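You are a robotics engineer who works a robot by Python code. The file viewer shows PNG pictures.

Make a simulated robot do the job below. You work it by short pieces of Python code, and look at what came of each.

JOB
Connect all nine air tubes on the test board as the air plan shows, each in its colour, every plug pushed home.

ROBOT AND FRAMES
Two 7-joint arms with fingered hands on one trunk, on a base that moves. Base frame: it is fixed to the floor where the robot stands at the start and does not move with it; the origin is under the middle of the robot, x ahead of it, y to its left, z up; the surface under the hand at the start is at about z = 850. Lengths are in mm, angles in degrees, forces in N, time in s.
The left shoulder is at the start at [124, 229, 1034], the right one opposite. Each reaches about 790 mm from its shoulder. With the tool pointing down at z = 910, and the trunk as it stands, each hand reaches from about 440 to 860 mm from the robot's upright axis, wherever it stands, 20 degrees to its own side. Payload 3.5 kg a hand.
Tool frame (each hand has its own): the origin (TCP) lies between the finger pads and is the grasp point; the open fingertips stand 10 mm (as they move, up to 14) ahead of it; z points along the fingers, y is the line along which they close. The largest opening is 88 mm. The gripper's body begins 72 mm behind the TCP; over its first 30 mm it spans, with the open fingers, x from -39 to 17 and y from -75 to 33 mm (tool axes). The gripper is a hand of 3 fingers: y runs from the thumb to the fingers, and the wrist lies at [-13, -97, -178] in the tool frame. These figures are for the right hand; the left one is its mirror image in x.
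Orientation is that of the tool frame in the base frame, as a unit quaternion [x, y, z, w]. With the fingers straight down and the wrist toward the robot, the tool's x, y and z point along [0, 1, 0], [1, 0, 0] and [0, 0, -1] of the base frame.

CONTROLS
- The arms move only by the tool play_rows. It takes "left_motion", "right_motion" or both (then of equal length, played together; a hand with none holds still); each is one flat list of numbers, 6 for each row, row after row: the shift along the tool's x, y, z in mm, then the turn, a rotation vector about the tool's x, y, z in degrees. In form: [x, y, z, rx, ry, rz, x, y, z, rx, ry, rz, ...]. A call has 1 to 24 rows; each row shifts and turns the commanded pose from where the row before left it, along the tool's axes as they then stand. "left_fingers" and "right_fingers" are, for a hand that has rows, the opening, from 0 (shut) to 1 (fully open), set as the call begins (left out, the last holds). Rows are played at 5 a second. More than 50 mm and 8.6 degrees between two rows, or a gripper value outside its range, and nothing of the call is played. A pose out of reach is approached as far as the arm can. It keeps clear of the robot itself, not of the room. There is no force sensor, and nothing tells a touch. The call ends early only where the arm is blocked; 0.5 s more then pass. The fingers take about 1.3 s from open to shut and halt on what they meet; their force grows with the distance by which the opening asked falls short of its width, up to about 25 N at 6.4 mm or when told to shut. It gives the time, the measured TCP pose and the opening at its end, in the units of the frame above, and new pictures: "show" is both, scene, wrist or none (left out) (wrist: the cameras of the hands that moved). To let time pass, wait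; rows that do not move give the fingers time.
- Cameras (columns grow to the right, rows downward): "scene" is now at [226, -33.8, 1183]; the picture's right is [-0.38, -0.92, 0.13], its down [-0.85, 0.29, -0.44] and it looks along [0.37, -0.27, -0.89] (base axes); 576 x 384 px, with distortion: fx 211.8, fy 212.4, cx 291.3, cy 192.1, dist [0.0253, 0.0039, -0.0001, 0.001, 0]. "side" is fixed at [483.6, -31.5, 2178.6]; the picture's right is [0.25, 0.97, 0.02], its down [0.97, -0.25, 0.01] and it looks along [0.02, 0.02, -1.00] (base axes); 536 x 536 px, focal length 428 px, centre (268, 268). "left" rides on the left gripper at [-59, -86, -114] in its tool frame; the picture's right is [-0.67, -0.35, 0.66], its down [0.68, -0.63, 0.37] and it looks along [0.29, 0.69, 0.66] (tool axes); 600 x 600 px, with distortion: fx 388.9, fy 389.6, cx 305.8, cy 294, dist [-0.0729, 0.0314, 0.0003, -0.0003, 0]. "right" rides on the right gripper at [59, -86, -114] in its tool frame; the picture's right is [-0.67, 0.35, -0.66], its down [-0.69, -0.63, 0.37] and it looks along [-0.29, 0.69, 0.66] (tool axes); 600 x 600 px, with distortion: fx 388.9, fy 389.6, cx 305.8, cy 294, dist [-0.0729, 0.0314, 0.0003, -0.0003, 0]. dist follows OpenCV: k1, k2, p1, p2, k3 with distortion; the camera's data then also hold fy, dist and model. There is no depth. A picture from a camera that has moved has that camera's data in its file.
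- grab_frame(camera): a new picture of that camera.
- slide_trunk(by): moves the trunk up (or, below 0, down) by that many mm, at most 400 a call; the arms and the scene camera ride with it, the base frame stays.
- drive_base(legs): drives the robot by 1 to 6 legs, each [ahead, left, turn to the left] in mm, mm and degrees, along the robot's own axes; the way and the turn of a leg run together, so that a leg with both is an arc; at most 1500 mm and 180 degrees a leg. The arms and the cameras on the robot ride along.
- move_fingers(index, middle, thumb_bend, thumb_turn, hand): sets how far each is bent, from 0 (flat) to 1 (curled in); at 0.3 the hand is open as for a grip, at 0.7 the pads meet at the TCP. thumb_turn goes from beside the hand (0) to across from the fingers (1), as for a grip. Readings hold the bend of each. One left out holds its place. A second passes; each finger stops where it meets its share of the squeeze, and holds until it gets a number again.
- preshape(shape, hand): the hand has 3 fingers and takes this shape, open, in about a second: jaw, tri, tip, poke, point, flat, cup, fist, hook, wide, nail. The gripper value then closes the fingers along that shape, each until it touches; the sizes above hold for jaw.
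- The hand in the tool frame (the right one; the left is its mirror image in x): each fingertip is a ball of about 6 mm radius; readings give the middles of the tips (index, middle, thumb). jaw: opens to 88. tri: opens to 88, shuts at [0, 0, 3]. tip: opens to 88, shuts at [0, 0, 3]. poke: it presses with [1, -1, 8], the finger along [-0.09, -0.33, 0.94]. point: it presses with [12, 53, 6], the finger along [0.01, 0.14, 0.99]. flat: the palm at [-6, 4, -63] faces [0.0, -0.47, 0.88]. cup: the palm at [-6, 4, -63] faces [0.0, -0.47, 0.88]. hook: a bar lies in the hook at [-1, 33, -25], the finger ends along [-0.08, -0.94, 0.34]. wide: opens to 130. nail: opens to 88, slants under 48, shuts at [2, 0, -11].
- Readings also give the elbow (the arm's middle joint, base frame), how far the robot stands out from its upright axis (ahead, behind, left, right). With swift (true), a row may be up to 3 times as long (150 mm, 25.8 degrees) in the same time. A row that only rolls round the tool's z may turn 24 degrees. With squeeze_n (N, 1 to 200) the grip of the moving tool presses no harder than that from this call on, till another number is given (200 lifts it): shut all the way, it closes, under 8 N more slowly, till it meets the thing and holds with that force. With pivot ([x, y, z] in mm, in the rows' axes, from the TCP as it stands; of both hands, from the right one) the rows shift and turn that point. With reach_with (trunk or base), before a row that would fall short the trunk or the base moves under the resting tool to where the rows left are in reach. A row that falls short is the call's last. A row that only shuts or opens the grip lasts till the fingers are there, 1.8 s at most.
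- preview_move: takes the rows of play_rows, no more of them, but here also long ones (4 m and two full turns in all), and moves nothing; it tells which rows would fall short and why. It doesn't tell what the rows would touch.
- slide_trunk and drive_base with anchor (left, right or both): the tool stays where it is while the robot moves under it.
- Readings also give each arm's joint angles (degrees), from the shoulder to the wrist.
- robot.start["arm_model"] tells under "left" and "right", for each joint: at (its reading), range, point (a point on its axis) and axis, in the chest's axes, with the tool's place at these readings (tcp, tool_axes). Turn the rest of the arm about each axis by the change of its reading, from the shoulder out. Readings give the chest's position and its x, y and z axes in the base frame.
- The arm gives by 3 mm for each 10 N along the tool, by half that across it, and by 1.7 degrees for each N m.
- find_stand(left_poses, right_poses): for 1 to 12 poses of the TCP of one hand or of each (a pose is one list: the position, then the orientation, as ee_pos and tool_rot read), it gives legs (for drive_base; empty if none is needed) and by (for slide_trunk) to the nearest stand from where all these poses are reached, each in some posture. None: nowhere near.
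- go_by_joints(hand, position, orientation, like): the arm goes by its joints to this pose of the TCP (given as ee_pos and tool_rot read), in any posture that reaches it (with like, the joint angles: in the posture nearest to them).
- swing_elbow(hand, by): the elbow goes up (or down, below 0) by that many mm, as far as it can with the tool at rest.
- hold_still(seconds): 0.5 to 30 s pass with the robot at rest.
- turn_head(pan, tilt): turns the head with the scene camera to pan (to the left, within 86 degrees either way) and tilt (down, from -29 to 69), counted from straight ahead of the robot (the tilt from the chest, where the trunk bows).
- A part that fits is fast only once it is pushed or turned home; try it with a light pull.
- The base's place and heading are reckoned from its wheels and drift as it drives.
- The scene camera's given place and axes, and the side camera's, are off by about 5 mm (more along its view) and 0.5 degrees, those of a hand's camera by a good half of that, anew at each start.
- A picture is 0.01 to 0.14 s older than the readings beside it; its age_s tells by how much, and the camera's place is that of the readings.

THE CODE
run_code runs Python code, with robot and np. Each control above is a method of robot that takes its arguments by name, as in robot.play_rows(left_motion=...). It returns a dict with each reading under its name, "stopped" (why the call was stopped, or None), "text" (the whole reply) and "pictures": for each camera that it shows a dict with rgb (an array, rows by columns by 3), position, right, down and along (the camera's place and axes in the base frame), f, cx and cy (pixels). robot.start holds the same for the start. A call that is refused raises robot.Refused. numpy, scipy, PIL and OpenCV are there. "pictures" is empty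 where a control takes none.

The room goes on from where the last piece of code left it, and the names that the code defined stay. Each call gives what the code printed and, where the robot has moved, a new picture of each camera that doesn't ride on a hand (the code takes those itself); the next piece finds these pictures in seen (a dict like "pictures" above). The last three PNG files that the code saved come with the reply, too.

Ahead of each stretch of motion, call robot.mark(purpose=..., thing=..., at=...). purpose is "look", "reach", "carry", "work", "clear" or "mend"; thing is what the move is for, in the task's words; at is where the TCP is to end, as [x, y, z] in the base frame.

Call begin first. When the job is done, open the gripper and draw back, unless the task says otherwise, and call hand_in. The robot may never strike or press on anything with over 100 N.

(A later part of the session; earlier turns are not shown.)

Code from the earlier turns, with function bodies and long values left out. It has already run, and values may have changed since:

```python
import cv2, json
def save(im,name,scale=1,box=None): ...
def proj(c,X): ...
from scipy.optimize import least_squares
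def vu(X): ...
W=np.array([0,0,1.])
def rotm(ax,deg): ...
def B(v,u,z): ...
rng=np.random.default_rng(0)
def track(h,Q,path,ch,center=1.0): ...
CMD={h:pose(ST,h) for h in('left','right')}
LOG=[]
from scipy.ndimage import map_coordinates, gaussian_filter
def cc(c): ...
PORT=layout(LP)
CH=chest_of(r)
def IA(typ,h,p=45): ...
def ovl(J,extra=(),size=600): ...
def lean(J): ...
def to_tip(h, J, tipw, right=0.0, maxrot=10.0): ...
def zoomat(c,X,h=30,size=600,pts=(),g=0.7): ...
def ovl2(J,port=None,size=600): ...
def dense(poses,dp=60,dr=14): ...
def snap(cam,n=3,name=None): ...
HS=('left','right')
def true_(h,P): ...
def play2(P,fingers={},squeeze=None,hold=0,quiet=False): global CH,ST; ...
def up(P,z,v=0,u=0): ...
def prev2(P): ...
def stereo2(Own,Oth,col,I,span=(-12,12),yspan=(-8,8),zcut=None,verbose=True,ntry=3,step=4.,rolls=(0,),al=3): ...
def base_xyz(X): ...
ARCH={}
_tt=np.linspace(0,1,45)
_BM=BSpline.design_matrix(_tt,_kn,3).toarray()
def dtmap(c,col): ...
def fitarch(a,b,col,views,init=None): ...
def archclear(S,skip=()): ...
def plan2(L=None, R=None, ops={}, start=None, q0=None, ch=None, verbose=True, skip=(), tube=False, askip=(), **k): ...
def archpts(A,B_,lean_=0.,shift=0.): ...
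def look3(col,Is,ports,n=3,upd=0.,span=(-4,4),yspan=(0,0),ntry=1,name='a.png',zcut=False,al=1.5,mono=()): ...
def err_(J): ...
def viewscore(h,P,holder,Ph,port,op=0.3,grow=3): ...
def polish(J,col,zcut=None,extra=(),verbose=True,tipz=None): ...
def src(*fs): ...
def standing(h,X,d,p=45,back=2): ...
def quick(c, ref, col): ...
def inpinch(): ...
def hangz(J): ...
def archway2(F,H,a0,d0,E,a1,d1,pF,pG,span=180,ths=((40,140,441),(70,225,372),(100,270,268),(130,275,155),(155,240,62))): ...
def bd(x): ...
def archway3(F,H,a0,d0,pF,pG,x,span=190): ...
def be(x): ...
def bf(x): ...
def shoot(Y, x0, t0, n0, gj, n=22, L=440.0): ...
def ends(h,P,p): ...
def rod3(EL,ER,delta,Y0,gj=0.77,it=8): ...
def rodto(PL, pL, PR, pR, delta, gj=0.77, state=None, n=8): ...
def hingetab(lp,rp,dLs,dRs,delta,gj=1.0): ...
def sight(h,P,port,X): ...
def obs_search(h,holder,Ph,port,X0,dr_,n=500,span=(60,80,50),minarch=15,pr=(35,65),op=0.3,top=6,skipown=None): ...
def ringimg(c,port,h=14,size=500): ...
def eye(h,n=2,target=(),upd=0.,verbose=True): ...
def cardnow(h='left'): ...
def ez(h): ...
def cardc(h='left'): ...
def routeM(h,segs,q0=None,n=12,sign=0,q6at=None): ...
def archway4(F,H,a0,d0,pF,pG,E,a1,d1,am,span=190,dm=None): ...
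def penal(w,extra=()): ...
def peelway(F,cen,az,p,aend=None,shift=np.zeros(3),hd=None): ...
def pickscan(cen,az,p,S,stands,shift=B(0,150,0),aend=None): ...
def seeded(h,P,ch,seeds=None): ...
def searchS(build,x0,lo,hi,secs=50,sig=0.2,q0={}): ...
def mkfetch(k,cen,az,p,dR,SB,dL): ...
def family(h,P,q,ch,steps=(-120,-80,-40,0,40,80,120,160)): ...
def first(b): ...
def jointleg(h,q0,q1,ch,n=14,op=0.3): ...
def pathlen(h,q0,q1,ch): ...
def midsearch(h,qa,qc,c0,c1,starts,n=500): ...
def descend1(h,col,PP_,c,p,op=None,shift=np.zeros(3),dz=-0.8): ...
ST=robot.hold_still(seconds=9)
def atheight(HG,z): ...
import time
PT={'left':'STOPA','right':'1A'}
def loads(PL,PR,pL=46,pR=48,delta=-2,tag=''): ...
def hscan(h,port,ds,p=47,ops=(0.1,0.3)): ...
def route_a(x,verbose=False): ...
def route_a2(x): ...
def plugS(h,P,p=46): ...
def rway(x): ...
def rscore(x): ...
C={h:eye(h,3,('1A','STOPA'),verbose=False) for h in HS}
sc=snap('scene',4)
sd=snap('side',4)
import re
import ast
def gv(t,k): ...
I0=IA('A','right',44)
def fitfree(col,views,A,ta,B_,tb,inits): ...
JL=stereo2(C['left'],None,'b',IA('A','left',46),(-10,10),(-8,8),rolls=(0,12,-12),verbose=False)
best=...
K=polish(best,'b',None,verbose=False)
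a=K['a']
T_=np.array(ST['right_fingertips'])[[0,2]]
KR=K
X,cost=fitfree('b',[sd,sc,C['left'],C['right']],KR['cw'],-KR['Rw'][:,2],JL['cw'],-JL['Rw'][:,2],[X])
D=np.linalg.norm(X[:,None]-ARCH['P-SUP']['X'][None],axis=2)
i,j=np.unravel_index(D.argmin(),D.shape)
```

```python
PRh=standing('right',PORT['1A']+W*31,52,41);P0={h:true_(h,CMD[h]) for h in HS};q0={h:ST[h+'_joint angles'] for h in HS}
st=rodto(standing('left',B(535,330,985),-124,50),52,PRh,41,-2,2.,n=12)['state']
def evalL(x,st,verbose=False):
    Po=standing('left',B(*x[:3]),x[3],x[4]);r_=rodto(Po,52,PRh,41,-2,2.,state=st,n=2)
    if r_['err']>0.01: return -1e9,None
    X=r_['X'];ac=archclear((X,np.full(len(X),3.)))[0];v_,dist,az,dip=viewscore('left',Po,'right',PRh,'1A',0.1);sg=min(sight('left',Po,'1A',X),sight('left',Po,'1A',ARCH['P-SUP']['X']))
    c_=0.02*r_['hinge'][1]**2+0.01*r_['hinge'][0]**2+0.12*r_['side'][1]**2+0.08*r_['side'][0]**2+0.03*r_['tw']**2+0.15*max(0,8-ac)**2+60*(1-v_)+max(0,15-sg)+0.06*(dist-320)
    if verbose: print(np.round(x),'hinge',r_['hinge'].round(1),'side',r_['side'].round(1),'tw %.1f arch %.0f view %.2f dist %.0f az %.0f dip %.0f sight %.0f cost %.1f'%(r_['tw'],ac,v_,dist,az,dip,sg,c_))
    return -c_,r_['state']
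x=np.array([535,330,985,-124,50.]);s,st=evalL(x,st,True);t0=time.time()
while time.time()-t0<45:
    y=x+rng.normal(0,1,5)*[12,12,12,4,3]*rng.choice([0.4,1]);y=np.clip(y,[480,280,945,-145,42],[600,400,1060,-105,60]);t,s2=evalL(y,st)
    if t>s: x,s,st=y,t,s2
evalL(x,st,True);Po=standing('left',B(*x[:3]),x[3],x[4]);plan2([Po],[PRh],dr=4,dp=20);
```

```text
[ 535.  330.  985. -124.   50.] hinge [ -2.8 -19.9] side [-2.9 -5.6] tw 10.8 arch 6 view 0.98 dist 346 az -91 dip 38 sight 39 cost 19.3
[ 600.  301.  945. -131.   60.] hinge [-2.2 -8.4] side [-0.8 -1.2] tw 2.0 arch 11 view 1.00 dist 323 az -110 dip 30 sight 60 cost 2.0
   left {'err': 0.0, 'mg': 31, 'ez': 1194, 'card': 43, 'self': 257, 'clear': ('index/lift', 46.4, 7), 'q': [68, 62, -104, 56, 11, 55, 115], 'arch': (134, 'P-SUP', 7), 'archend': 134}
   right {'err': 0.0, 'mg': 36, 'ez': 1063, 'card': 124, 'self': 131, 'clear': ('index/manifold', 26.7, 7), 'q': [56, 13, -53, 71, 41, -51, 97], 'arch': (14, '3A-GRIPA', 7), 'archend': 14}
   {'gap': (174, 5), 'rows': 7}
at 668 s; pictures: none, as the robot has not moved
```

```python
from matplotlib.path import Path as _Pth
def sclear(X,key):
    # signed clearance: negative where the tube would thread the loop of a standing arch
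    A=ARCH[key]['X'];d=(A[-1]-A[0])*[1,1,0];d/=np.linalg.norm(d);n=np.cross(W,d);D=np.linalg.norm(X[:,None]-A[None],axis=2).min()
    co=np.linalg.lstsq(np.c_[A@d,A[:,2],np.ones(len(A))],A@n,rcond=None)[0];s=X@n-np.c_[X@d,X[:,2],np.ones(len(X))]@co;ins=0
    poly=np.vstack([np.c_[A@d,A[:,2]],[[A[-1]@d,850],[A[0]@d,850]]]).astype(np.float32)
    for i in np.nonzero(s[:-1]*s[1:]<0)[0]:
        x=X[i]+(X[i+1]-X[i])*s[i]/(s[i]-s[i+1]);ins+=cv2.pointPolygonTest(poly,(float(x@d),float(x[2])),False)>0
    return (-D if ins%2 else D)-6
def evalL(x,st,verbose=False):
    Po=standing('left',B(*x[:3]),x[3],x[4]);r_=rodto(Po,52,PRh,41,-2,2.,state=st,n=2)
    if r_['err']>0.01: return -1e9,None
    X=r_['X'];ac=sclear(X,'P-SUP');v_,dist,az,dip=viewscore('left',Po,'right',PRh,'1A',0.1);sg=min(sight('left',Po,'1A',X),sight('left',Po,'1A',ARCH['P-SUP']['X']))
    c_=0.02*r_['hinge'][1]**2+0.01*r_['hinge'][0]**2+0.12*r_['side'][1]**2+0.08*r_['side'][0]**2+0.03*r_['tw']**2+0.15*max(0,8-ac)**2+60*(1-v_)+max(0,15-sg)+0.06*(dist-320)
    if verbose: print(np.round(x),'hinge',r_['hinge'].round(1),'side',r_['side'].round(1),'tw %.1f arch %.0f view %.2f dist %.0f az %.0f dip %.0f sight %.0f cost %.1f'%(r_['tw'],ac,v_,dist,az,dip,sg,c_))
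    return -c_,r_['state']
st=rodto(standing('left',B(535,330,985),-124,50),52,PRh,41,-2,2.,n=12)['state']
x=np.array([535,330,985,-124,50.]);s,st=evalL(x,st,True);t0=time.time()
while time.time()-t0<45:
    y=x+rng.normal(0,1,5)*[12,12,12,4,3]*rng.choice([0.4,1]);y=np.clip(y,[480,280,945,-145,42],[600,400,1060,-105,60]);t,s2=evalL(y,st)
    if t>s: x,s,st=y,t,s2
evalL(x,st,True);Po=standing('left',B(*x[:3]),x[3],x[4]);plan2([Po],[PRh],dr=4,dp=20);
```

```text
Traceback (most recent call last):
  File "code408", line 1, in <module>
    from matplotlib.path import Path as _Pth
ModuleNotFoundError: No module named 'matplotlib'
at 668 s; pictures: none, as the robot has not moved
```

```python
def sclear(X,key):
    # signed clearance: negative where the tube would thread the loop of a standing arch
    A=ARCH[key]['X'];d=(A[-1]-A[0])*[1,1,0];d/=np.linalg.norm(d);n=np.cross(W,d);D=np.linalg.norm(X[:,None]-A[None],axis=2).min()
    co=np.linalg.lstsq(np.c_[A@d,A[:,2],np.ones(len(A))],A@n,rcond=None)[0];s=X@n-np.c_[X@d,X[:,2],np.ones(len(X))]@co;ins=0
    poly=np.vstack([np.c_[A@d,A[:,2]],[[A[-1]@d,850],[A[0]@d,850]]]).astype(np.float32)
    for i in np.nonzero(s[:-1]*s[1:]<0)[0]:
        x=X[i]+(X[i+1]-X[i])*s[i]/(s[i]-s[i+1]);ins+=cv2.pointPolygonTest(poly,(float(x@d),float(x[2])),False)>0
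    return (-D if ins%2 else D)-6
def evalL(x,st,verbose=False):
    Po=standing('left',B(*x[:3]),x[3],x[4]);r_=rodto(Po,52,PRh,41,-2,2.,state=st,n=2)
    if r_['err']>0.01: return -1e9,None
    X=r_['X'];ac=sclear(X,'P-SUP');v_,dist,az,dip=viewscore('left',Po,'right',PRh,'1A',0.1);sg=min(sight('left',Po,'1A',X),sight('left',Po,'1A',ARCH['P-SUP']['X']))
    c_=0.02*r_['hinge'][1]**2+0.01*r_['hinge'][0]**2+0.12*r_['side'][1]**2+0.08*r_['side'][0]**2+0.03*r_['tw']**2+0.15*max(0,8-ac)**2+60*(1-v_)+max(0,15-sg)+0.06*(dist-320)
    if verbose: print(np.round(x),'hinge',r_['hinge'].round(1),'side',r_['side'].round(1),'tw %.1f arch %.0f view %.2f dist %.0f az %.0f dip %.0f sight %.0f cost %.1f'%(r_['tw'],ac,v_,dist,az,dip,sg,c_))
    return -c_,r_['state']
st=rodto(standing('left',B(535,330,985),-124,50),52,PRh,41,-2,2.,n=12)['state']
for x in([515,358,965,-131,48],[464,273,930,-130,52],[480,290,980,-120,52]): evalL(np.array(x,float),st,True)
x=np.array([535,330,1000,-124,50.]);s,st=evalL(x,st,True);t0=time.time()
while time.time()-t0<45:
    y=x+rng.normal(0,1,5)*[12,12,12,4,3]*rng.choice([0.4,1]);y=np.clip(y,[460,270,945,-145,42],[600,400,1100,-105,60]);t,s2=evalL(y,st)
    if t>s: x,s,st=y,t,s2
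evalL(x,st,True);Po=standing('left',B(*x[:3]),x[3],x[4]);plan2([Po],[PRh],dr=4,dp=20);
```

```text
[ 515.  358.  965. -131.   48.] hinge [ -3.9 -14. ] side [-5.4 -9.6] tw 17.0 arch -1 view 0.98 dist 359 az -89 dip 33 sight 37 cost 41.0
[ 464.  273.  930. -130.   52.] hinge [-32.5 -33.5] side [-3.9 -5.6] tw 20.5 arch 17 view 0.98 dist 277 az -77 dip 34 sight 11 cost 52.9
[ 480.  290.  980. -120.   52.] hinge [-13.7 -34.5] side [-2.4 -5.8] tw 15.7 arch 30 view 0.98 dist 316 az -77 dip 41 sight 28 cost 38.6
[ 535.  330. 1000. -124.   50.] hinge [  0.9 -20.4] side [-2.4 -6.1] tw 10.6 arch 9 view 0.98 dist 356 az -91 dip 40 sight 39 cost 19.8
[ 553.  304. 1000. -105.   60.] hinge [  4.4 -18.7] side [0.7 1.2] tw 2.3 arch 7 view 0.98 dist 330 az -90 dip 41 sight 39 cost 9.4
   left {'err': 0.0, 'mg': 32, 'ez': 1158, 'card': -1, 'self': 268, 'clear': ('thumb/stop', 74.8, 1), 'q': [29, 75, -43, 103, 60, -12, 92], 'arch': (139, 'P-SUP', 9), 'archend': 139}
   right {'err': 0.0, 'mg': 36, 'ez': 1062, 'card': 124, 'self': 130, 'clear': ('index/manifold', 26.7, 9), 'q': [56, 13, -52, 71, 40, -51, 96], 'arch': (14, '3A-GRIPA', 9), 'archend': 14}
   {'gap': (167, 9), 'rows': 9}
at 668 s; pictures: none, as the robot has not moved
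```

```python
def evalL2(x,st,verbose=False):
    s,s2=evalL(x,st,verbose)
    if s2 is None: return s,s2
    Po=standing('left',B(*x[:3]),x[3],x[4]);T=track('left',q0['left'],dense([P0['left'],Po],25,5),CH)
    if verbose: print('    q',T['Q'][0].round(),'card',T['card'][0].round())
    return s-0.3*max(0,45-T['card'][0])-0.3*max(0,14-T['Q'][0][5]),s2
x=np.array([545,320,1000,-122,52.]);s,st=evalL2(x,st,True);t0=time.time()
while time.time()-t0<40:
    y=x+rng.normal(0,1,5)*[12,12,12,4,3]*rng.choice([0.4,1]);y=np.clip(y,[460,270,945,-145,42],[600,400,1100,-105,60]);t,s2=evalL2(y,st)
    if t>s: x,s,st=y,t,s2
evalL2(x,st,True);Po=standing('left',B(*x[:3]),x[3],x[4]);plan2([Po],[PRh],dr=4,dp=20);
```

```text
[ 545.  320. 1000. -122.   52.] hinge [  1.1 -20.7] side [-1.8 -4.2] tw 8.2 arch 10 view 0.98 dist 349 az -93 dip 40 sight 41 cost 15.8
    q [  80.   83. -108.   97.   28.   20.  114.] card 90.0
[ 586.  285. 1000. -119.   60.] hinge [  4.3 -18.6] side [0.7 1. ] tw -0.4 arch 7 view 0.98 dist 330 az -103 dip 41 sight 48 cost 9.1
    q [  75.   74. -103.   83.   31.   27.  116.] card 81.0
   left {'err': 0.0, 'mg': 32, 'ez': 1246, 'card': 81, 'self': 277, 'clear': ('thumb/stop', 76.9, 1), 'q': [74, 74, -102, 83, 30, 27, 116], 'arch': (121, 'P-SUP', 7), 'archend': 121}
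   right {'err': 0.0, 'mg': 36, 'ez': 1063, 'card': 124, 'self': 131, 'clear': ('index/manifold', 26.7, 7), 'q': [56, 13, -53, 71, 41, -51, 97], 'arch': (14, '3A-GRIPA', 7), 'archend': 14}
   {'gap': (169, 7), 'rows': 7}
at 668 s; pictures: none, as the robot has not moved
```

```python
x=np.array([578,290,1008,-120,56.]);evalL2(x,st,True);Po=standing('left',B(*x[:3]),x[3],x[4])
P,info,q1=plan2([standing('left',B(535,330,1000),-126,52),Po],None,dr=4,dp=25)
if prev2(P):
    robot.mark(purpose='mend',thing='blue tube for 1A - STOP A: take the twist off the tipped plug',at=base_xyz(Po[0]))
    play2(P,fingers={'left':0},squeeze=20);print(cardc(),ST['right_fingertips'],ST['left_fingertips'])
    C={h:eye(h,3,('1A','STOPA'),verbose=False) for h in HS}
    save(np.hstack([C['right']['rgb'],C['left']['rgb']]),'b.png')
    save(np.hstack([zoomat(C[h],PORT['1A']+W*30,40,600) for h in('right','left')]),'a.png')
```

```text
[ 578.  290. 1008. -120.   56.] hinge [  3.5 -21.3] side [0.1 0.2] tw 1.3 arch 12 view 0.98 dist 336 az -101 dip 43 sight 47 cost 11.4
    q [  79.   76. -106.   87.   28.   24.  119.] card 90.0
   left {'err': 0.0, 'mg': 31, 'ez': 1265, 'card': 93, 'self': 277, 'clear': ('thumb/stop', 80.6, 1), 'q': [79, 76, -107, 87, 28, 24, 118], 'arch': (126, 'P-SUP', 6), 'archend': 126}
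   {'gap': (166, 6), 'rows': 6}
every row is in reach
left vu [ 579.2  288.8 1012.6] meas-cmd(vu) [-1.3 -4.6  1.5] rot [0.1 0.1 0.1] w 10.8 q [  84   76 -112   87   35   25  113] elbow [ 434.3  632.1 1277.1] t 670.0 stopped: None
102.58814915544227 [[1.3, 9.2, 3.3], [-6.8, -2.1, -48.8], [17.3, -1.9, -1.0]] [[0.7, 10.3, 2.5], [6.9, -0.7, -49.9], [0.0, -11.7, 2.4]]
at 673 s; pictures: scene, side, b.png, a.png
```

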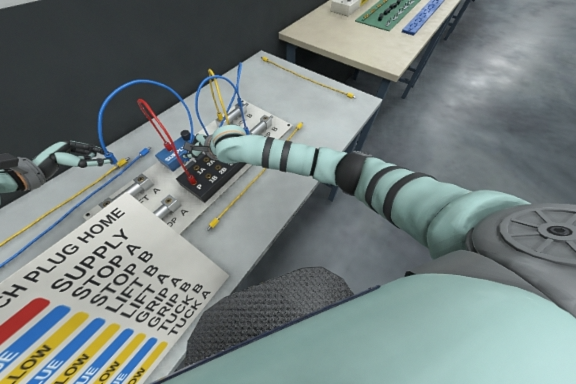

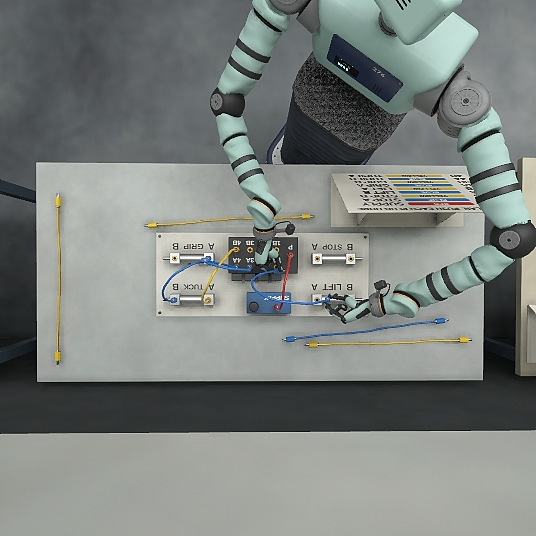

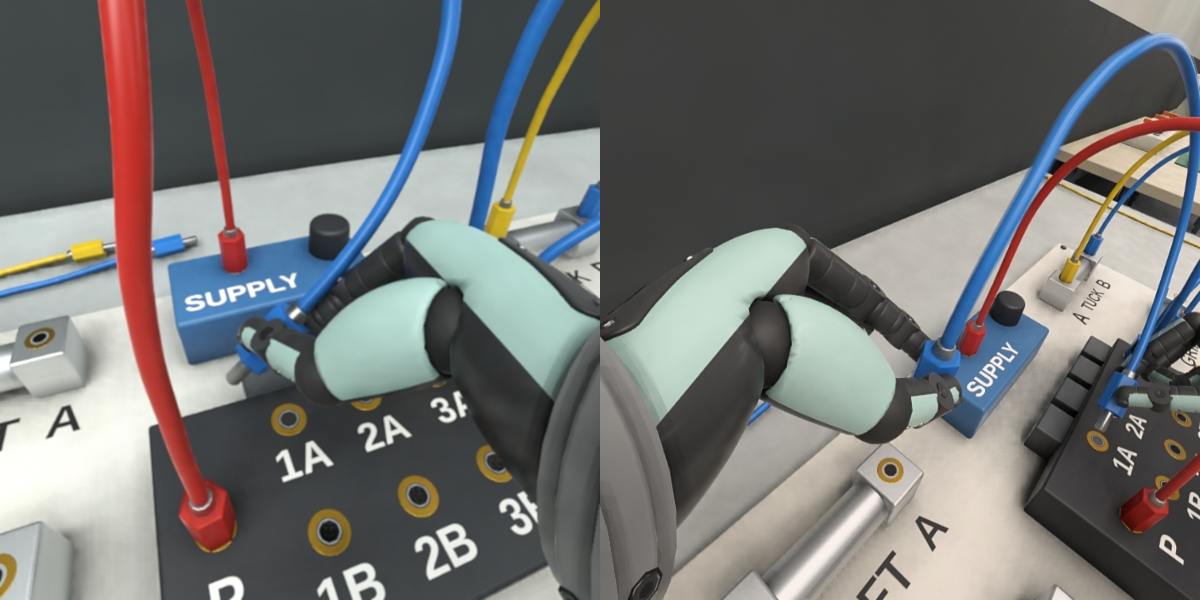

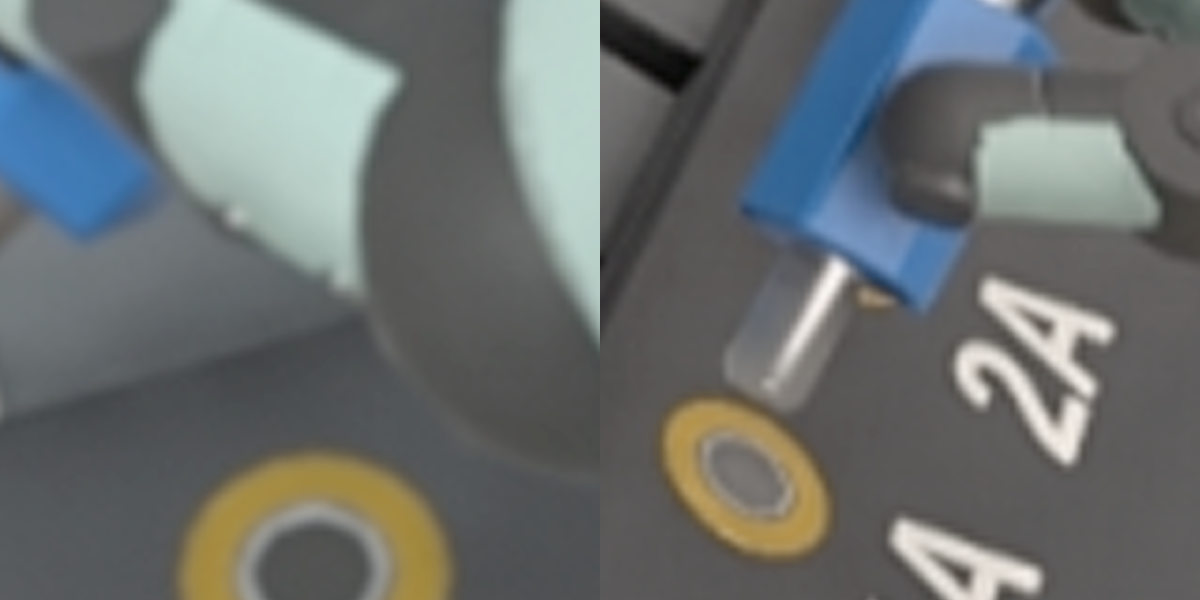

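```python
robot.mark(purpose='mend',thing='blue plug: ease the squeeze so that the pinch straightens',at=base_xyz(true_('right',CMD['right'])[0]))
r=robot.play_rows(right_motion=[0.]*12,right_fingers=0.,squeeze_n=8);ST=r;LOG.append(r['text'])
print(r['time_s'],r['right_fingertips'],r['right_bend'],r['right_grip_width'],r['left_fingertips'])
C={h:eye(h,2,('1A','STOPA'),verbose=False) for h in HS}
save(np.hstack([C['right']['rgb'],C['left']['rgb']]),'b.png')
save(np.hstack([zoomat(C[h],PORT['1A']+W*40,60,600) for h in('right','left')]),'a.png')
```

```text
673.9 [[0.4, 12.0, 3.6], [-6.8, -2.1, -48.8], [10.1, -6.6, 1.8]] [0.63, 1.0, 0.69, 0.96] 5.8 [[-0.8, 10.5, 2.0], [6.9, -0.7, -49.9], [-1.1, -11.0, 2.3]]
at 674 s; pictures: scene, side, b.png, a.png
```

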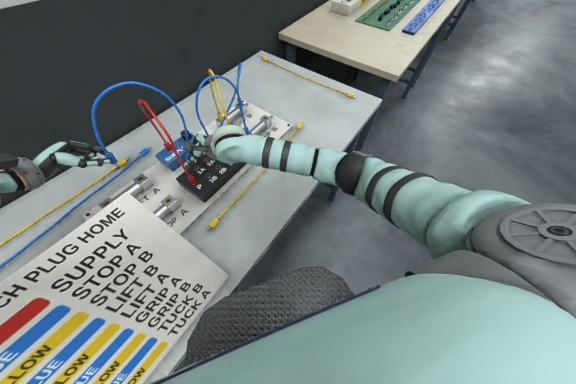

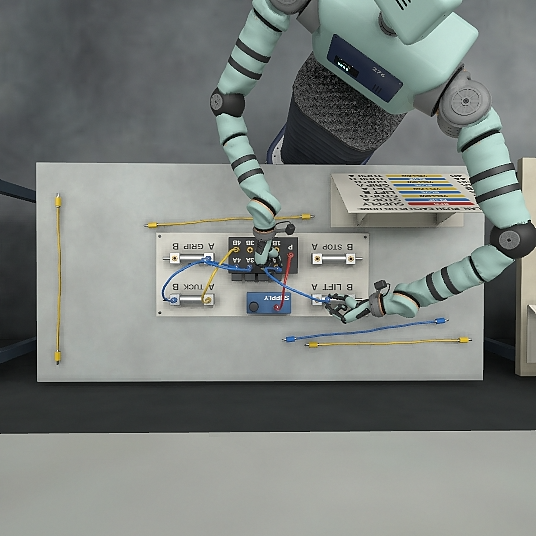

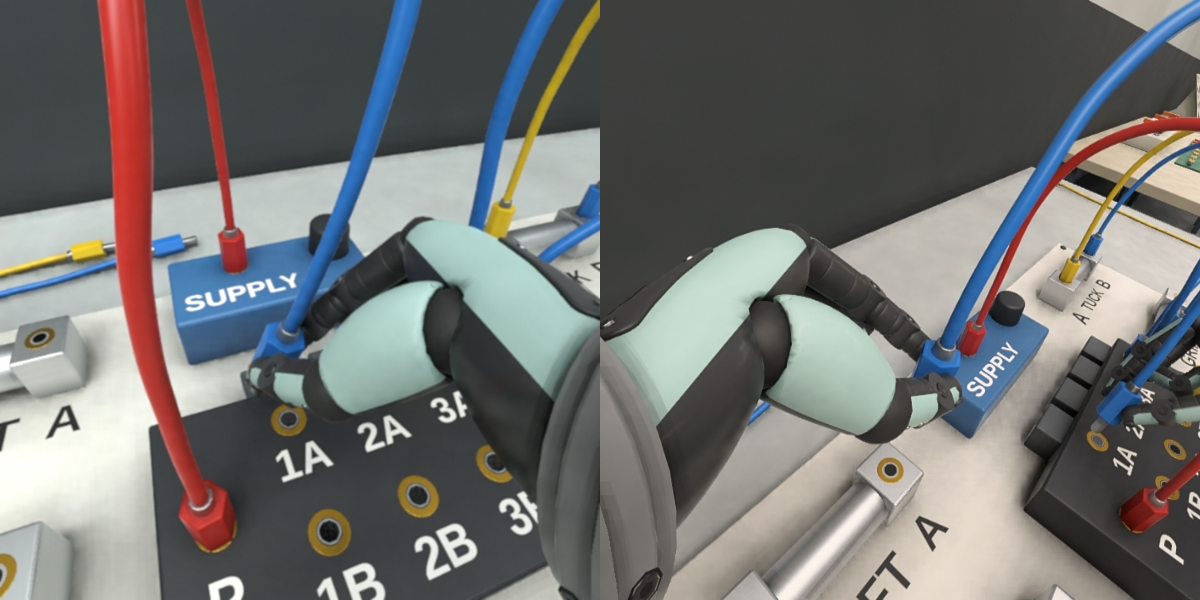

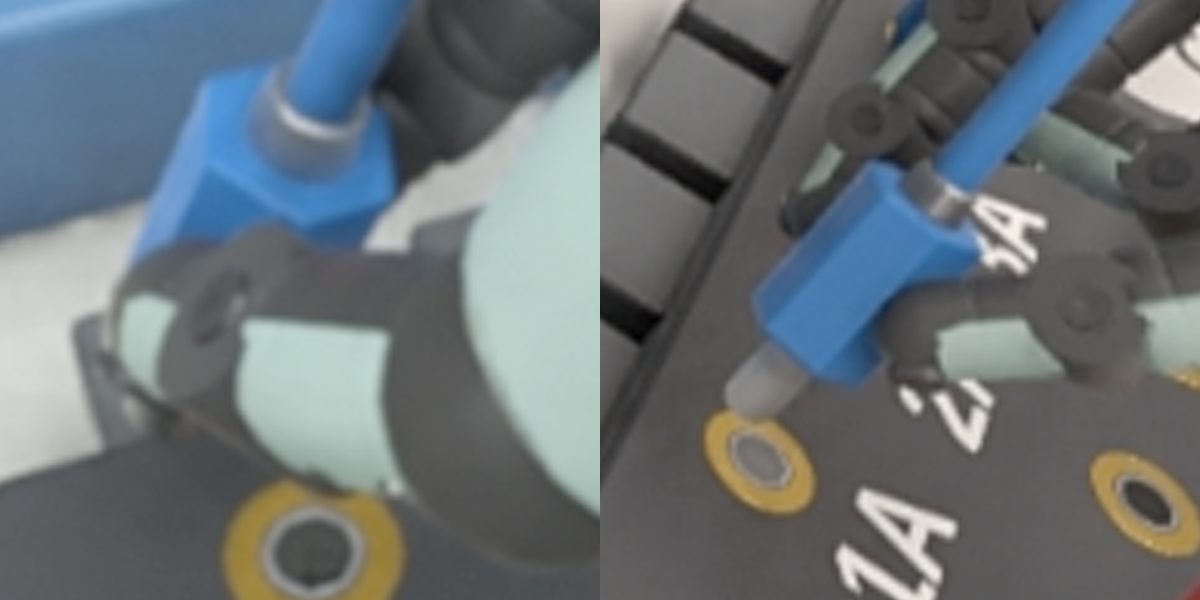

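```python
g=robot.grab_frame(camera='right');print(list(g.keys()));print(g['text'][:600])
def widefit(h,col,C,yaws=(-20,0,20),dps=(-15,0,15),p=44,c0=(0,0,0),mono=False):
    o='left' if h=='right' else 'right';I0=IA('A',h,p);best=None
    for yaw in yaws:
      for dp in dps:
        Rm=rotm([0,0,1],yaw)@rotm([0,1,0],dp);I=dict(c=I0['c']+np.array(c0,float),R=Rm@I0['R'],a=Rm@I0['a']);I['tip']=I['c']+27*I['a']
        J=stereo2(C[h],None if mono else C[o],col,I,(-4,4),(-4,4),rolls=(0,20,-20),ntry=1,verbose=False)
        if best is None or sum(J['sups'])>sum(best['sups']): best=J
    best['port']=PT[h];K=polish(best,col,None,verbose=False);a=K['a'];print(h,'tip',vu(K['tw']-PORT[PT[h]]),'lean',lean(K).round(1),'p %.1f yaw %.1f'%(K['p'],np.degrees(np.arcsin(a[1]))),'c',K['c'].round(1),np.round(best['sups'],2))
    T_=np.array(ST[h+'_fingertips'])[[0,2]];print('   pads in plug frame',((T_-K['c'])@K['R']).round(1).tolist());return K
C={h:eye(h,3,('1A','STOPA'),verbose=False) for h in HS}
K=widefit('right','b',C,(0,15,30),(-15,0,15),40,(3,1,0));save(ovl2(K,'1A',600),'a.png')
```

```text
['stopped', 'text', 'taken', 'pictures']
taken
right tip [ 8.1 12.1 18.2] lean [ 5.4 21. ] p 24.3 yaw -8.9 c [3.6 2.5 5.4] [0.51 0.91]
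   pads in plug frame [[9.7, -2.5, -1.8], [-10.6, 2.2, -4.5]]
at 674 s; pictures: a.png
```

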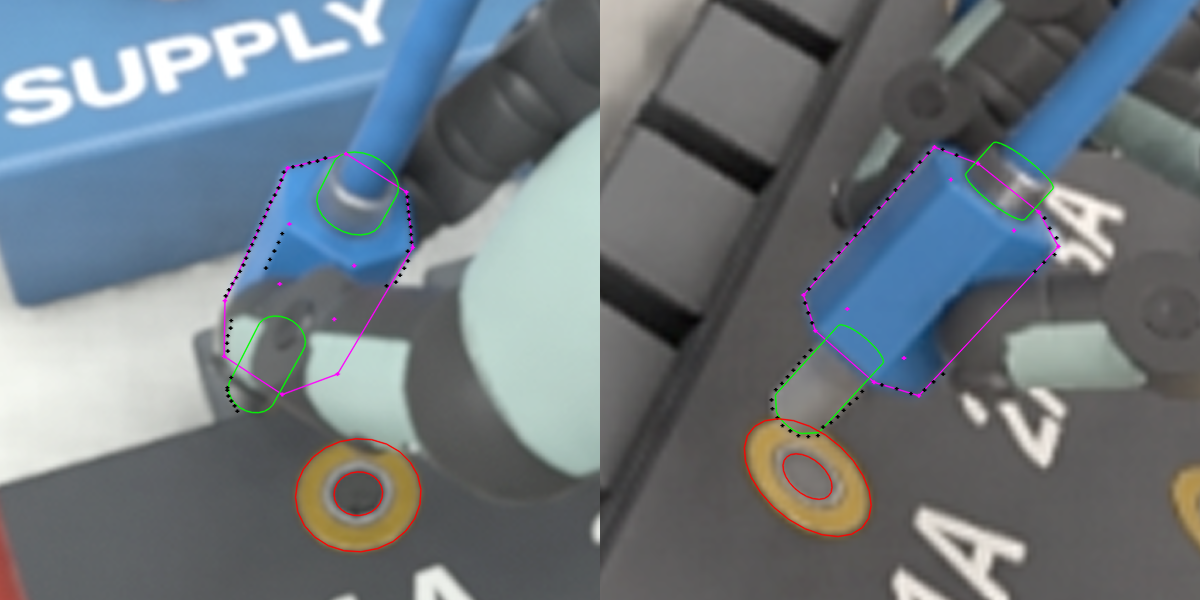

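```python
for p in(25,32,38):
    print('p',p);hscan('right','1A',(45,55,62),p=p)
    Pq=standing('right',PORT['1A']+W*30,53,p);T=track('right',ST['right_joint angles'],dense([true_('right',CMD['right']),Pq,up(Pq,-25)],25,5),CH);print('   ',T['Q'][0].round(),T['err'][0].round(1),T['mg'][0].round(),'view',np.round(viewscore('left',true_('left',CMD['left']),'right',Pq,'1A',0.1),2))
PLn=true_('left',CMD['left']);st=rodto(PLn,52,PRh,41,-2,2.,n=12)['state']
for Xl,d,pl in((B(578,290,1008),-120,56),(B(575,320,1000),-122,56),(B(570,345,1000),-122,56),(B(570,345,985),-122,56)):
  for ph,pa in((44,24),(44,34),(30,24),(26,26)):
    r_=rodto(standing('left',Xl,d,pl),52,standing('right',PORT['1A']+W*29,52,ph),pa,-2,2.,state=st,n=4);print(vu(Xl),ph,pa,r_['hinge'].round(1),r_['side'].round(1),round(r_['tw'],1),round(sclear(r_['X'],'P-SUP')))
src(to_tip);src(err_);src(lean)
```

```text
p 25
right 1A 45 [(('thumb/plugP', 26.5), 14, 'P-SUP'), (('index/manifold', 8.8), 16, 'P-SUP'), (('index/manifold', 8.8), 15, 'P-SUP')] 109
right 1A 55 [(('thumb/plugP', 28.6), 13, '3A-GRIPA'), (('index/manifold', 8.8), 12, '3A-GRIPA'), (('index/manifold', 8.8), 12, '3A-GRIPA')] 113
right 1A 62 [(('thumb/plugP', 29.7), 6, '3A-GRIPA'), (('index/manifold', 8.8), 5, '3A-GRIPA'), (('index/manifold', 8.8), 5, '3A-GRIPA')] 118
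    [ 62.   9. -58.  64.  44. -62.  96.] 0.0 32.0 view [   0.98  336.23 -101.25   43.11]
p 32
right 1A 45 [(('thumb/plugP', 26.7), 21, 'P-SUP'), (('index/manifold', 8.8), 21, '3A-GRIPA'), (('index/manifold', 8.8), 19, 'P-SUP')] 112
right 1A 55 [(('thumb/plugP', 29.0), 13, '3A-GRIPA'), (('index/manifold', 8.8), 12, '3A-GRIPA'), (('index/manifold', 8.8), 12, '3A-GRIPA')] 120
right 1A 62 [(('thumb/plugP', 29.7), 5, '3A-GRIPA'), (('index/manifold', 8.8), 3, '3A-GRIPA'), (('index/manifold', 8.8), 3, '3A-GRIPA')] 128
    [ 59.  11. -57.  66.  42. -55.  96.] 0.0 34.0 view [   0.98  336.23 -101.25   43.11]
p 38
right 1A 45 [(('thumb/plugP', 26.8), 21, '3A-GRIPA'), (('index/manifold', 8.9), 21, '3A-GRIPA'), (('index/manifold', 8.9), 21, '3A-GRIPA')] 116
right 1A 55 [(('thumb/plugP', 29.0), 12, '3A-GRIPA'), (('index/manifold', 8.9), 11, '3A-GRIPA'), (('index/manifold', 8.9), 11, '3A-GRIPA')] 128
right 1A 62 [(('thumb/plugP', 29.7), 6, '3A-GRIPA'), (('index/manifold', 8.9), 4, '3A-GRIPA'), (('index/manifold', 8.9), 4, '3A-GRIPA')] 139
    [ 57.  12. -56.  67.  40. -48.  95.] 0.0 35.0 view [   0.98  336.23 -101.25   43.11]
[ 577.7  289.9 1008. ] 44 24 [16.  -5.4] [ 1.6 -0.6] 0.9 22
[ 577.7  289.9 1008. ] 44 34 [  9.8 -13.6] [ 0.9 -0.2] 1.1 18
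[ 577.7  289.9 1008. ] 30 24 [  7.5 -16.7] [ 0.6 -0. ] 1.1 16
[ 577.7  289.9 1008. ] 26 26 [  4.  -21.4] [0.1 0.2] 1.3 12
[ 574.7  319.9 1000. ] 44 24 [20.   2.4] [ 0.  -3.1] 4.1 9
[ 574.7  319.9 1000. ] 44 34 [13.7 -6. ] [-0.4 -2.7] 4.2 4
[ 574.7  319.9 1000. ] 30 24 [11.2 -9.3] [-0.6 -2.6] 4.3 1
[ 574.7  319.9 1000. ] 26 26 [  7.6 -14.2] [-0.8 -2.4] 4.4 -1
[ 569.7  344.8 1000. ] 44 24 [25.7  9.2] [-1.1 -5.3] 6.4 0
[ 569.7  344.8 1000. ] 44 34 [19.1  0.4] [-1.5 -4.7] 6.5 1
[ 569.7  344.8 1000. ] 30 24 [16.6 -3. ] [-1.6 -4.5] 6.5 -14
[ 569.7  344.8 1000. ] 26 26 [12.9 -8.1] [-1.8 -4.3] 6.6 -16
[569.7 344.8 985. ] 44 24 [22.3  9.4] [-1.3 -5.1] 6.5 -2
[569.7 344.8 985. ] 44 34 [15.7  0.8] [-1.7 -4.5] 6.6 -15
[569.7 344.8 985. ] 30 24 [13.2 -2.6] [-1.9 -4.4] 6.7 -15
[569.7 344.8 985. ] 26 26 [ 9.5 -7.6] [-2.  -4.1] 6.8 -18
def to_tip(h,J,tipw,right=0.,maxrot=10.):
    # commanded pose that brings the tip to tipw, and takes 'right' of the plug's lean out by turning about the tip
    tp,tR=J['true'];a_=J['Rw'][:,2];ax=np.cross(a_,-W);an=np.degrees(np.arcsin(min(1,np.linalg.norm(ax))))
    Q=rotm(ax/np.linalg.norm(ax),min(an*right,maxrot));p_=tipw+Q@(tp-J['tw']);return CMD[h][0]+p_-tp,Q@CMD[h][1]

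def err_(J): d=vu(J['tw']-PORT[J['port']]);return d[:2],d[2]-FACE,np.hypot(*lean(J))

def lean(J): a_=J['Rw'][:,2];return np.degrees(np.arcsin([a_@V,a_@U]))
at 674 s; pictures: none, as the robot has not moved
```

```python
tp,tR=true_('right',CMD['right']);Rn=standing('right',PORT['1A'],53,31)[1]
tipT=0.5*K['tip']+0.5*(IA('A','right',24)['tip']+np.array([0,0,2.]));Pn=(PORT['1A']+W*7-Rn@tipT,Rn)
P,info,q1=plan2(None,[Pn],dr=4,dp=10)
robot.mark(purpose='carry',thing='blue plug to port 1A',at=base_xyz(Pn[0]))
play2(P,fingers={'right':0},squeeze=16);print(ST['right_fingertips'],ST['left_fingertips'])
Js=look3('b',{'right':K},PT,3,upd=1.,span=(-8,8),yspan=(-4,12),ntry=2)
```

```text
right {'err': 0.0, 'mg': 36, 'ez': 1065, 'card': 115, 'self': 133, 'clear': ('index/manifold', 29.4, 5), 'q': [61, 13, -56, 70, 45, -61, 97], 'arch': (13, '3A-GRIPA', 5), 'archend': 13}
   {'gap': (166, 0), 'rows': 5}
right vu [486.9 142.5 933.1] meas-cmd(vu) [-6.1 -5.4  8. ] rot [0.4 0.2 0. ] w 6.3 q [ 62  14 -58  71  46 -60  99] elbow [  77.1   12.8 1088.3] t 675.9 stopped: None
[[0.4, 12.0, 3.6], [-6.8, -2.3, -49.6], [10.9, -6.1, 1.1]] [[-0.8, 10.5, 2.0], [6.9, -0.7, -49.9], [-1.1, -11.0, 2.3]]
right tip-1A [ 0.7  7.6 12.9] (coarse [ 0.5  7.9 13.2] ) lean [-7.8 23.5] p 16.5 yaw -19.8 along -1.5 sup [0.56 0.79] med 0.16 true-cmd [-7.  -5.1  9. ] nfix 4 4
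at 676 s; pictures: scene, side, a.png
```

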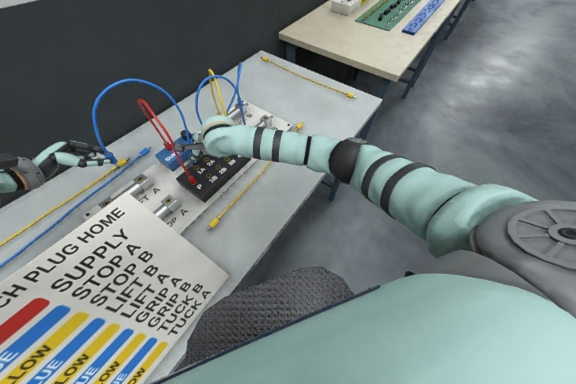

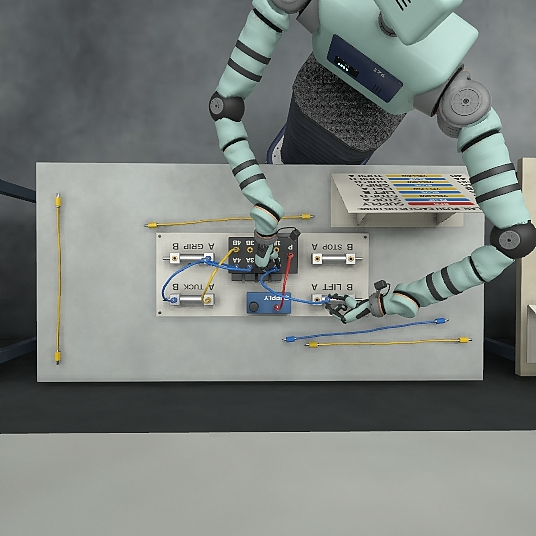

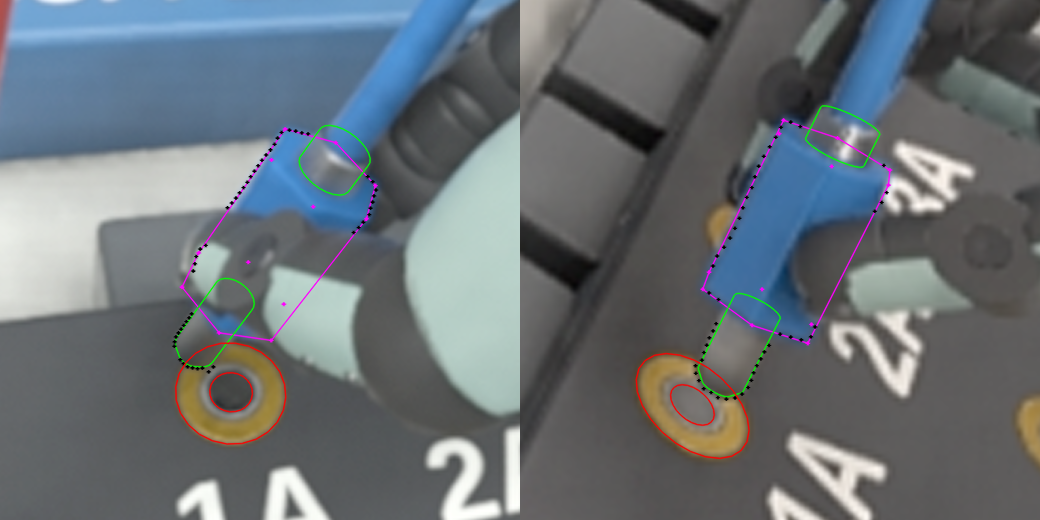

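```python
K=Js['right'];C={h:eye(h,3,('1A','STOPA'),verbose=False) for h in HS}
JL=stereo2(C['left'],None,'b',IA('A','left',55),(-12,12),(-8,8),rolls=(0,12,-12),verbose=False);print('left p',JL['p'],JL['a'].round(2),JL['sup'],JL['c'].round(1))
sc=snap('scene',4);sd=snap('side',4)
X,cost=fitfree('b',[sd,sc,C['left'],C['right']],K['cw'],-K['Rw'][:,2],JL['cw'],-JL['Rw'][:,2],[archpts(K['cw'],JL['cw'],l_,s_) for l_ in(-60,0,60) for s_ in(-40,)])
print(cost,[vu(x).round().astype(int).tolist() for x in X[::3]],sclear(X,'P-SUP'))
save(np.hstack([ovl(JL,size=600),C['left']['rgb'],C['right']['rgb']]),'b.png')
print(robot.start['text'][:3000] if 'text' in robot.start else '')
```

```text
left p 63.814376702401994 [ 0.9  -0.06  0.44] 0.6824173600678716 [ 1.4 -0.2  4.8]
108.89934907761709 [[497, 140, 950], [500, 129, 979], [502, 120, 1011], [506, 111, 1043], [514, 104, 1073], [524, 104, 1100], [536, 114, 1123], [548, 132, 1140], [559, 156, 1147], [567, 184, 1146], [573, 211, 1136], [576, 234, 1120], [578, 254, 1098], [578, 270, 1072], [577, 280, 1044]] 35.1309665287456
time_s: 0.0
left_ee_pos: [466.9, 15.5, 1123.0]
left_tool_rot: [0.708, 0.707, 0.0, -0.001]
left_grip_width: 87.7
left_shape: jaw
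left_bend: [0.3, 0.3, 0.3, 0.97]
left_fingertips: [[-5.2, 49.4, 2.2], [10.1, 50.2, 3.0], [-0.3, -49.6, 0.6]]
left_joint angles: [149.5, 52.9, -77.9, 102.2, 137.2, -115.2, 120.5]
left_elbow: [327.2, 310.4, 1244.4]
right_ee_pos: [362.9, -294.8, 1156.1]
right_tool_rot: [0.707, 0.707, 0.0, -0.001]
right_grip_width: 87.3
right_shape: jaw
right_bend: [0.3, 0.3, 0.3, 0.97]
right_fingertips: [[5.1, 48.6, 1.8], [-9.0, 49.9, 2.6], [-0.1, -50.6, 0.8]]
right_joint angles: [64.3, 145.6, -3.5, 115.3, 163.6, -91.2, 57.2]
right_elbow: [30.2, -433.6, 1219.6]
trunk travel left (down, up): [-105.0, 350.0]
robot x, y, heading: [2.3, -6.3, -0.1]
stands out: [531.0, 241.0, 361.0, 510.0]
chest position: [68.4, -1.6, 1013.8]
chest axes: [[0.948, 0.0003, -0.3183], [0.0, 1.0, 0.0009], [0.3183, -0.0009, 0.948]]
head pan, tilt: [-23.4, 46.5]
at 676 s; pictures: b.png
```

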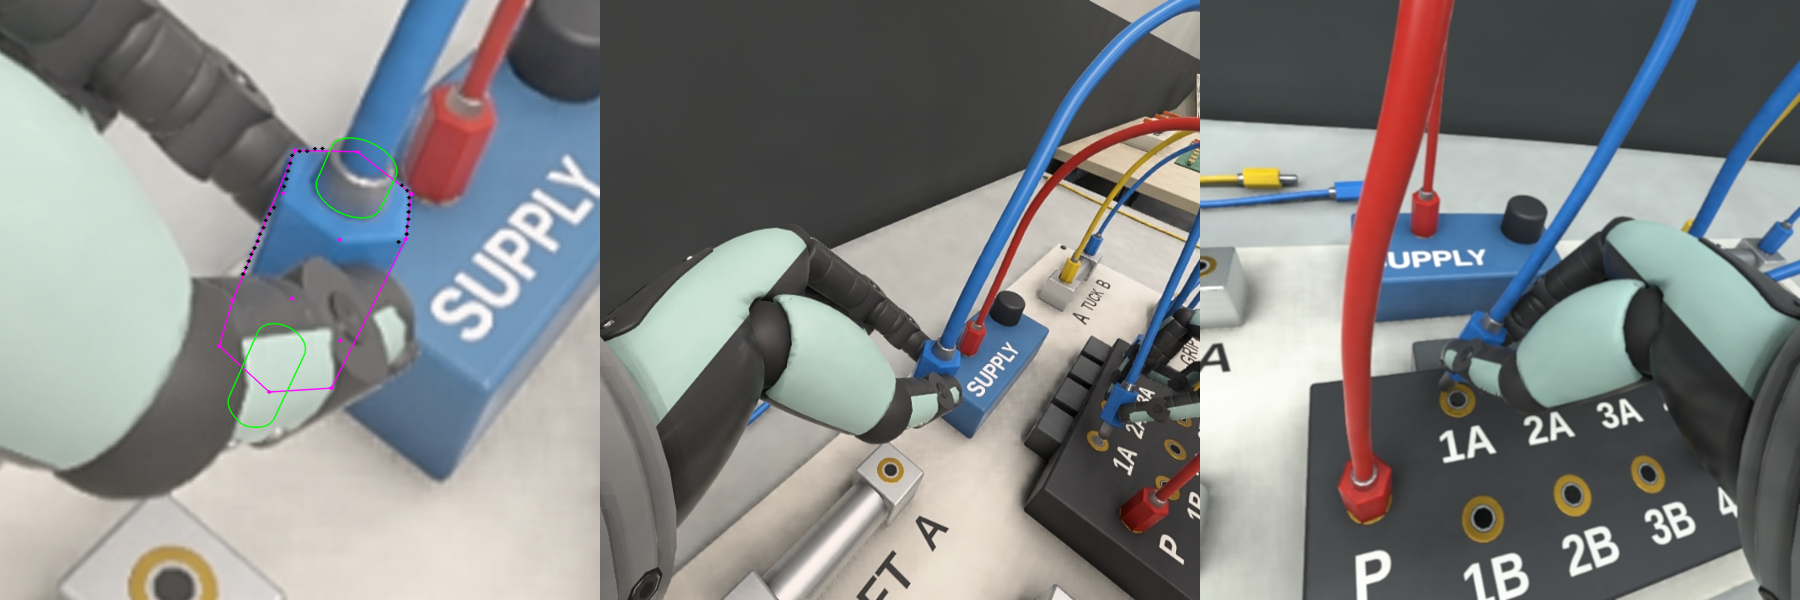

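```python
PRr=standing('right',B(480,136,995),51,54);PLr=standing('left',B(588,306,1000),-123,47)
for pl,pr in((64,17),(55,35),(50,48)): r_=loads(PLr,PRr,pl,pr,tag=f'{pl} {pr}');print('    ',sclear(r_['X'],'P-SUP'))
P,info,q1=plan2([PLr],[PRr],dr=4,dp=15)
if prev2(P) and info['left']['card']>40 and info['right']['arch'][0]>8:
    robot.mark(purpose='mend',thing='blue tube: let both plugs settle upright in the fingers',at=base_xyz(PRr[0]))
    play2(P,fingers={'left':0,'right':0},squeeze=7,hold=2);print(ST['right_fingertips'],ST['left_fingertips'])
    C={h:eye(h,2,('1A','STOPA'),verbose=False) for h in HS}
    save(np.hstack([C['right']['rgb'],C['left']['rgb']]),'b.png')
    K=widefit('right','b',C,(0,12),(-12,0,12),36,(1,0,0))
    JL=stereo2(C['left'],None,'b',IA('A','left',55),(-12,12),(-8,8),rolls=(0,12,-12),verbose=False);print('left p',JL['p'],JL['a'].round(2),JL['sup'],JL['c'].round(1))
    save(np.hstack([ovl2(K,'1A',500),ovl(JL,size=500)]),'a.png')
```

```text
64 17 hinge [ 2.7 10.6] side [ 0.1 -1.3] tw 2.1 ok apex [ 505.  186. 1168.] arch 51
     53.45703335898783
55 35 hinge [-0.8  2.5] side [-0.7 -1. ] tw 2.1 ok apex [ 518.  202. 1177.] arch 44
     43.674282277554454
50 48 hinge [-4.7 -4.6] side [-1.2 -0.8] tw 2.2 ok apex [ 528.  213. 1182.] arch 30
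     29.984128315412164
   left {'err': 0.0, 'mg': 31, 'ez': 1273, 'card': 101, 'self': 271, 'clear': ('index/lift', 101.1, 7), 'q': [87, 76, -116, 85, 19, 24, 123], 'arch': (125, 'P-SUP', 1), 'archend': 140}
   right {'err': 0.0, 'mg': 38, 'ez': 1059, 'card': 116, 'self': 143, 'clear': ('thumb/plugP', 33.9, 1), 'q': [53, 19, -47, 83, 43, -47, 99], 'arch': (13, '3A-GRIPA', 1), 'archend': 20}
   {'gap': (170, 0), 'rows': 7}
every row is in reach
left vu [ 590.2  308.3 1002.7] meas-cmd(vu) [ 0.  -2.5 -1. ] rot [ 0.4  0.1 -0. ] w 10.4 q [  91   75 -122   85   26   26  118] elbow [ 434.2  622.7 1297.5] t 678.1 stopped: None
right vu [479.9 132.8 997.3] meas-cmd(vu) [-5.7 -6.3  8. ] rot [ 0.1  0.2 -0.1] w 6.2 q [ 54  21 -50  83  43 -46 102] elbow [  33.9  -17.3 1068.7] t 678.1 stopped: None
[[0.4, 12.5, 4.4], [-6.8, -2.3, -49.6], [7.8, -8.7, 2.9]] [[0.3, 10.6, 3.7], [7.2, -2.4, -45.4], [-1.0, -11.5, 1.5]]
right tip [ 0.4  2.  79. ] lean [23.3 35. ] p 10.2 yaw -2.9 c [-1.5 -0.5  4.5] [0.36 0.3 ]
   pads in plug frame [[8.6, -9.9, -1.1], [-12.1, -1.3, -2.8]]
left p 60.81202474251266 [ 0.87 -0.03  0.49] 0.8238257604243951 [ 1.2 -0.2  5.1]
at 678 s; pictures: scene, side, b.png, a.png
```

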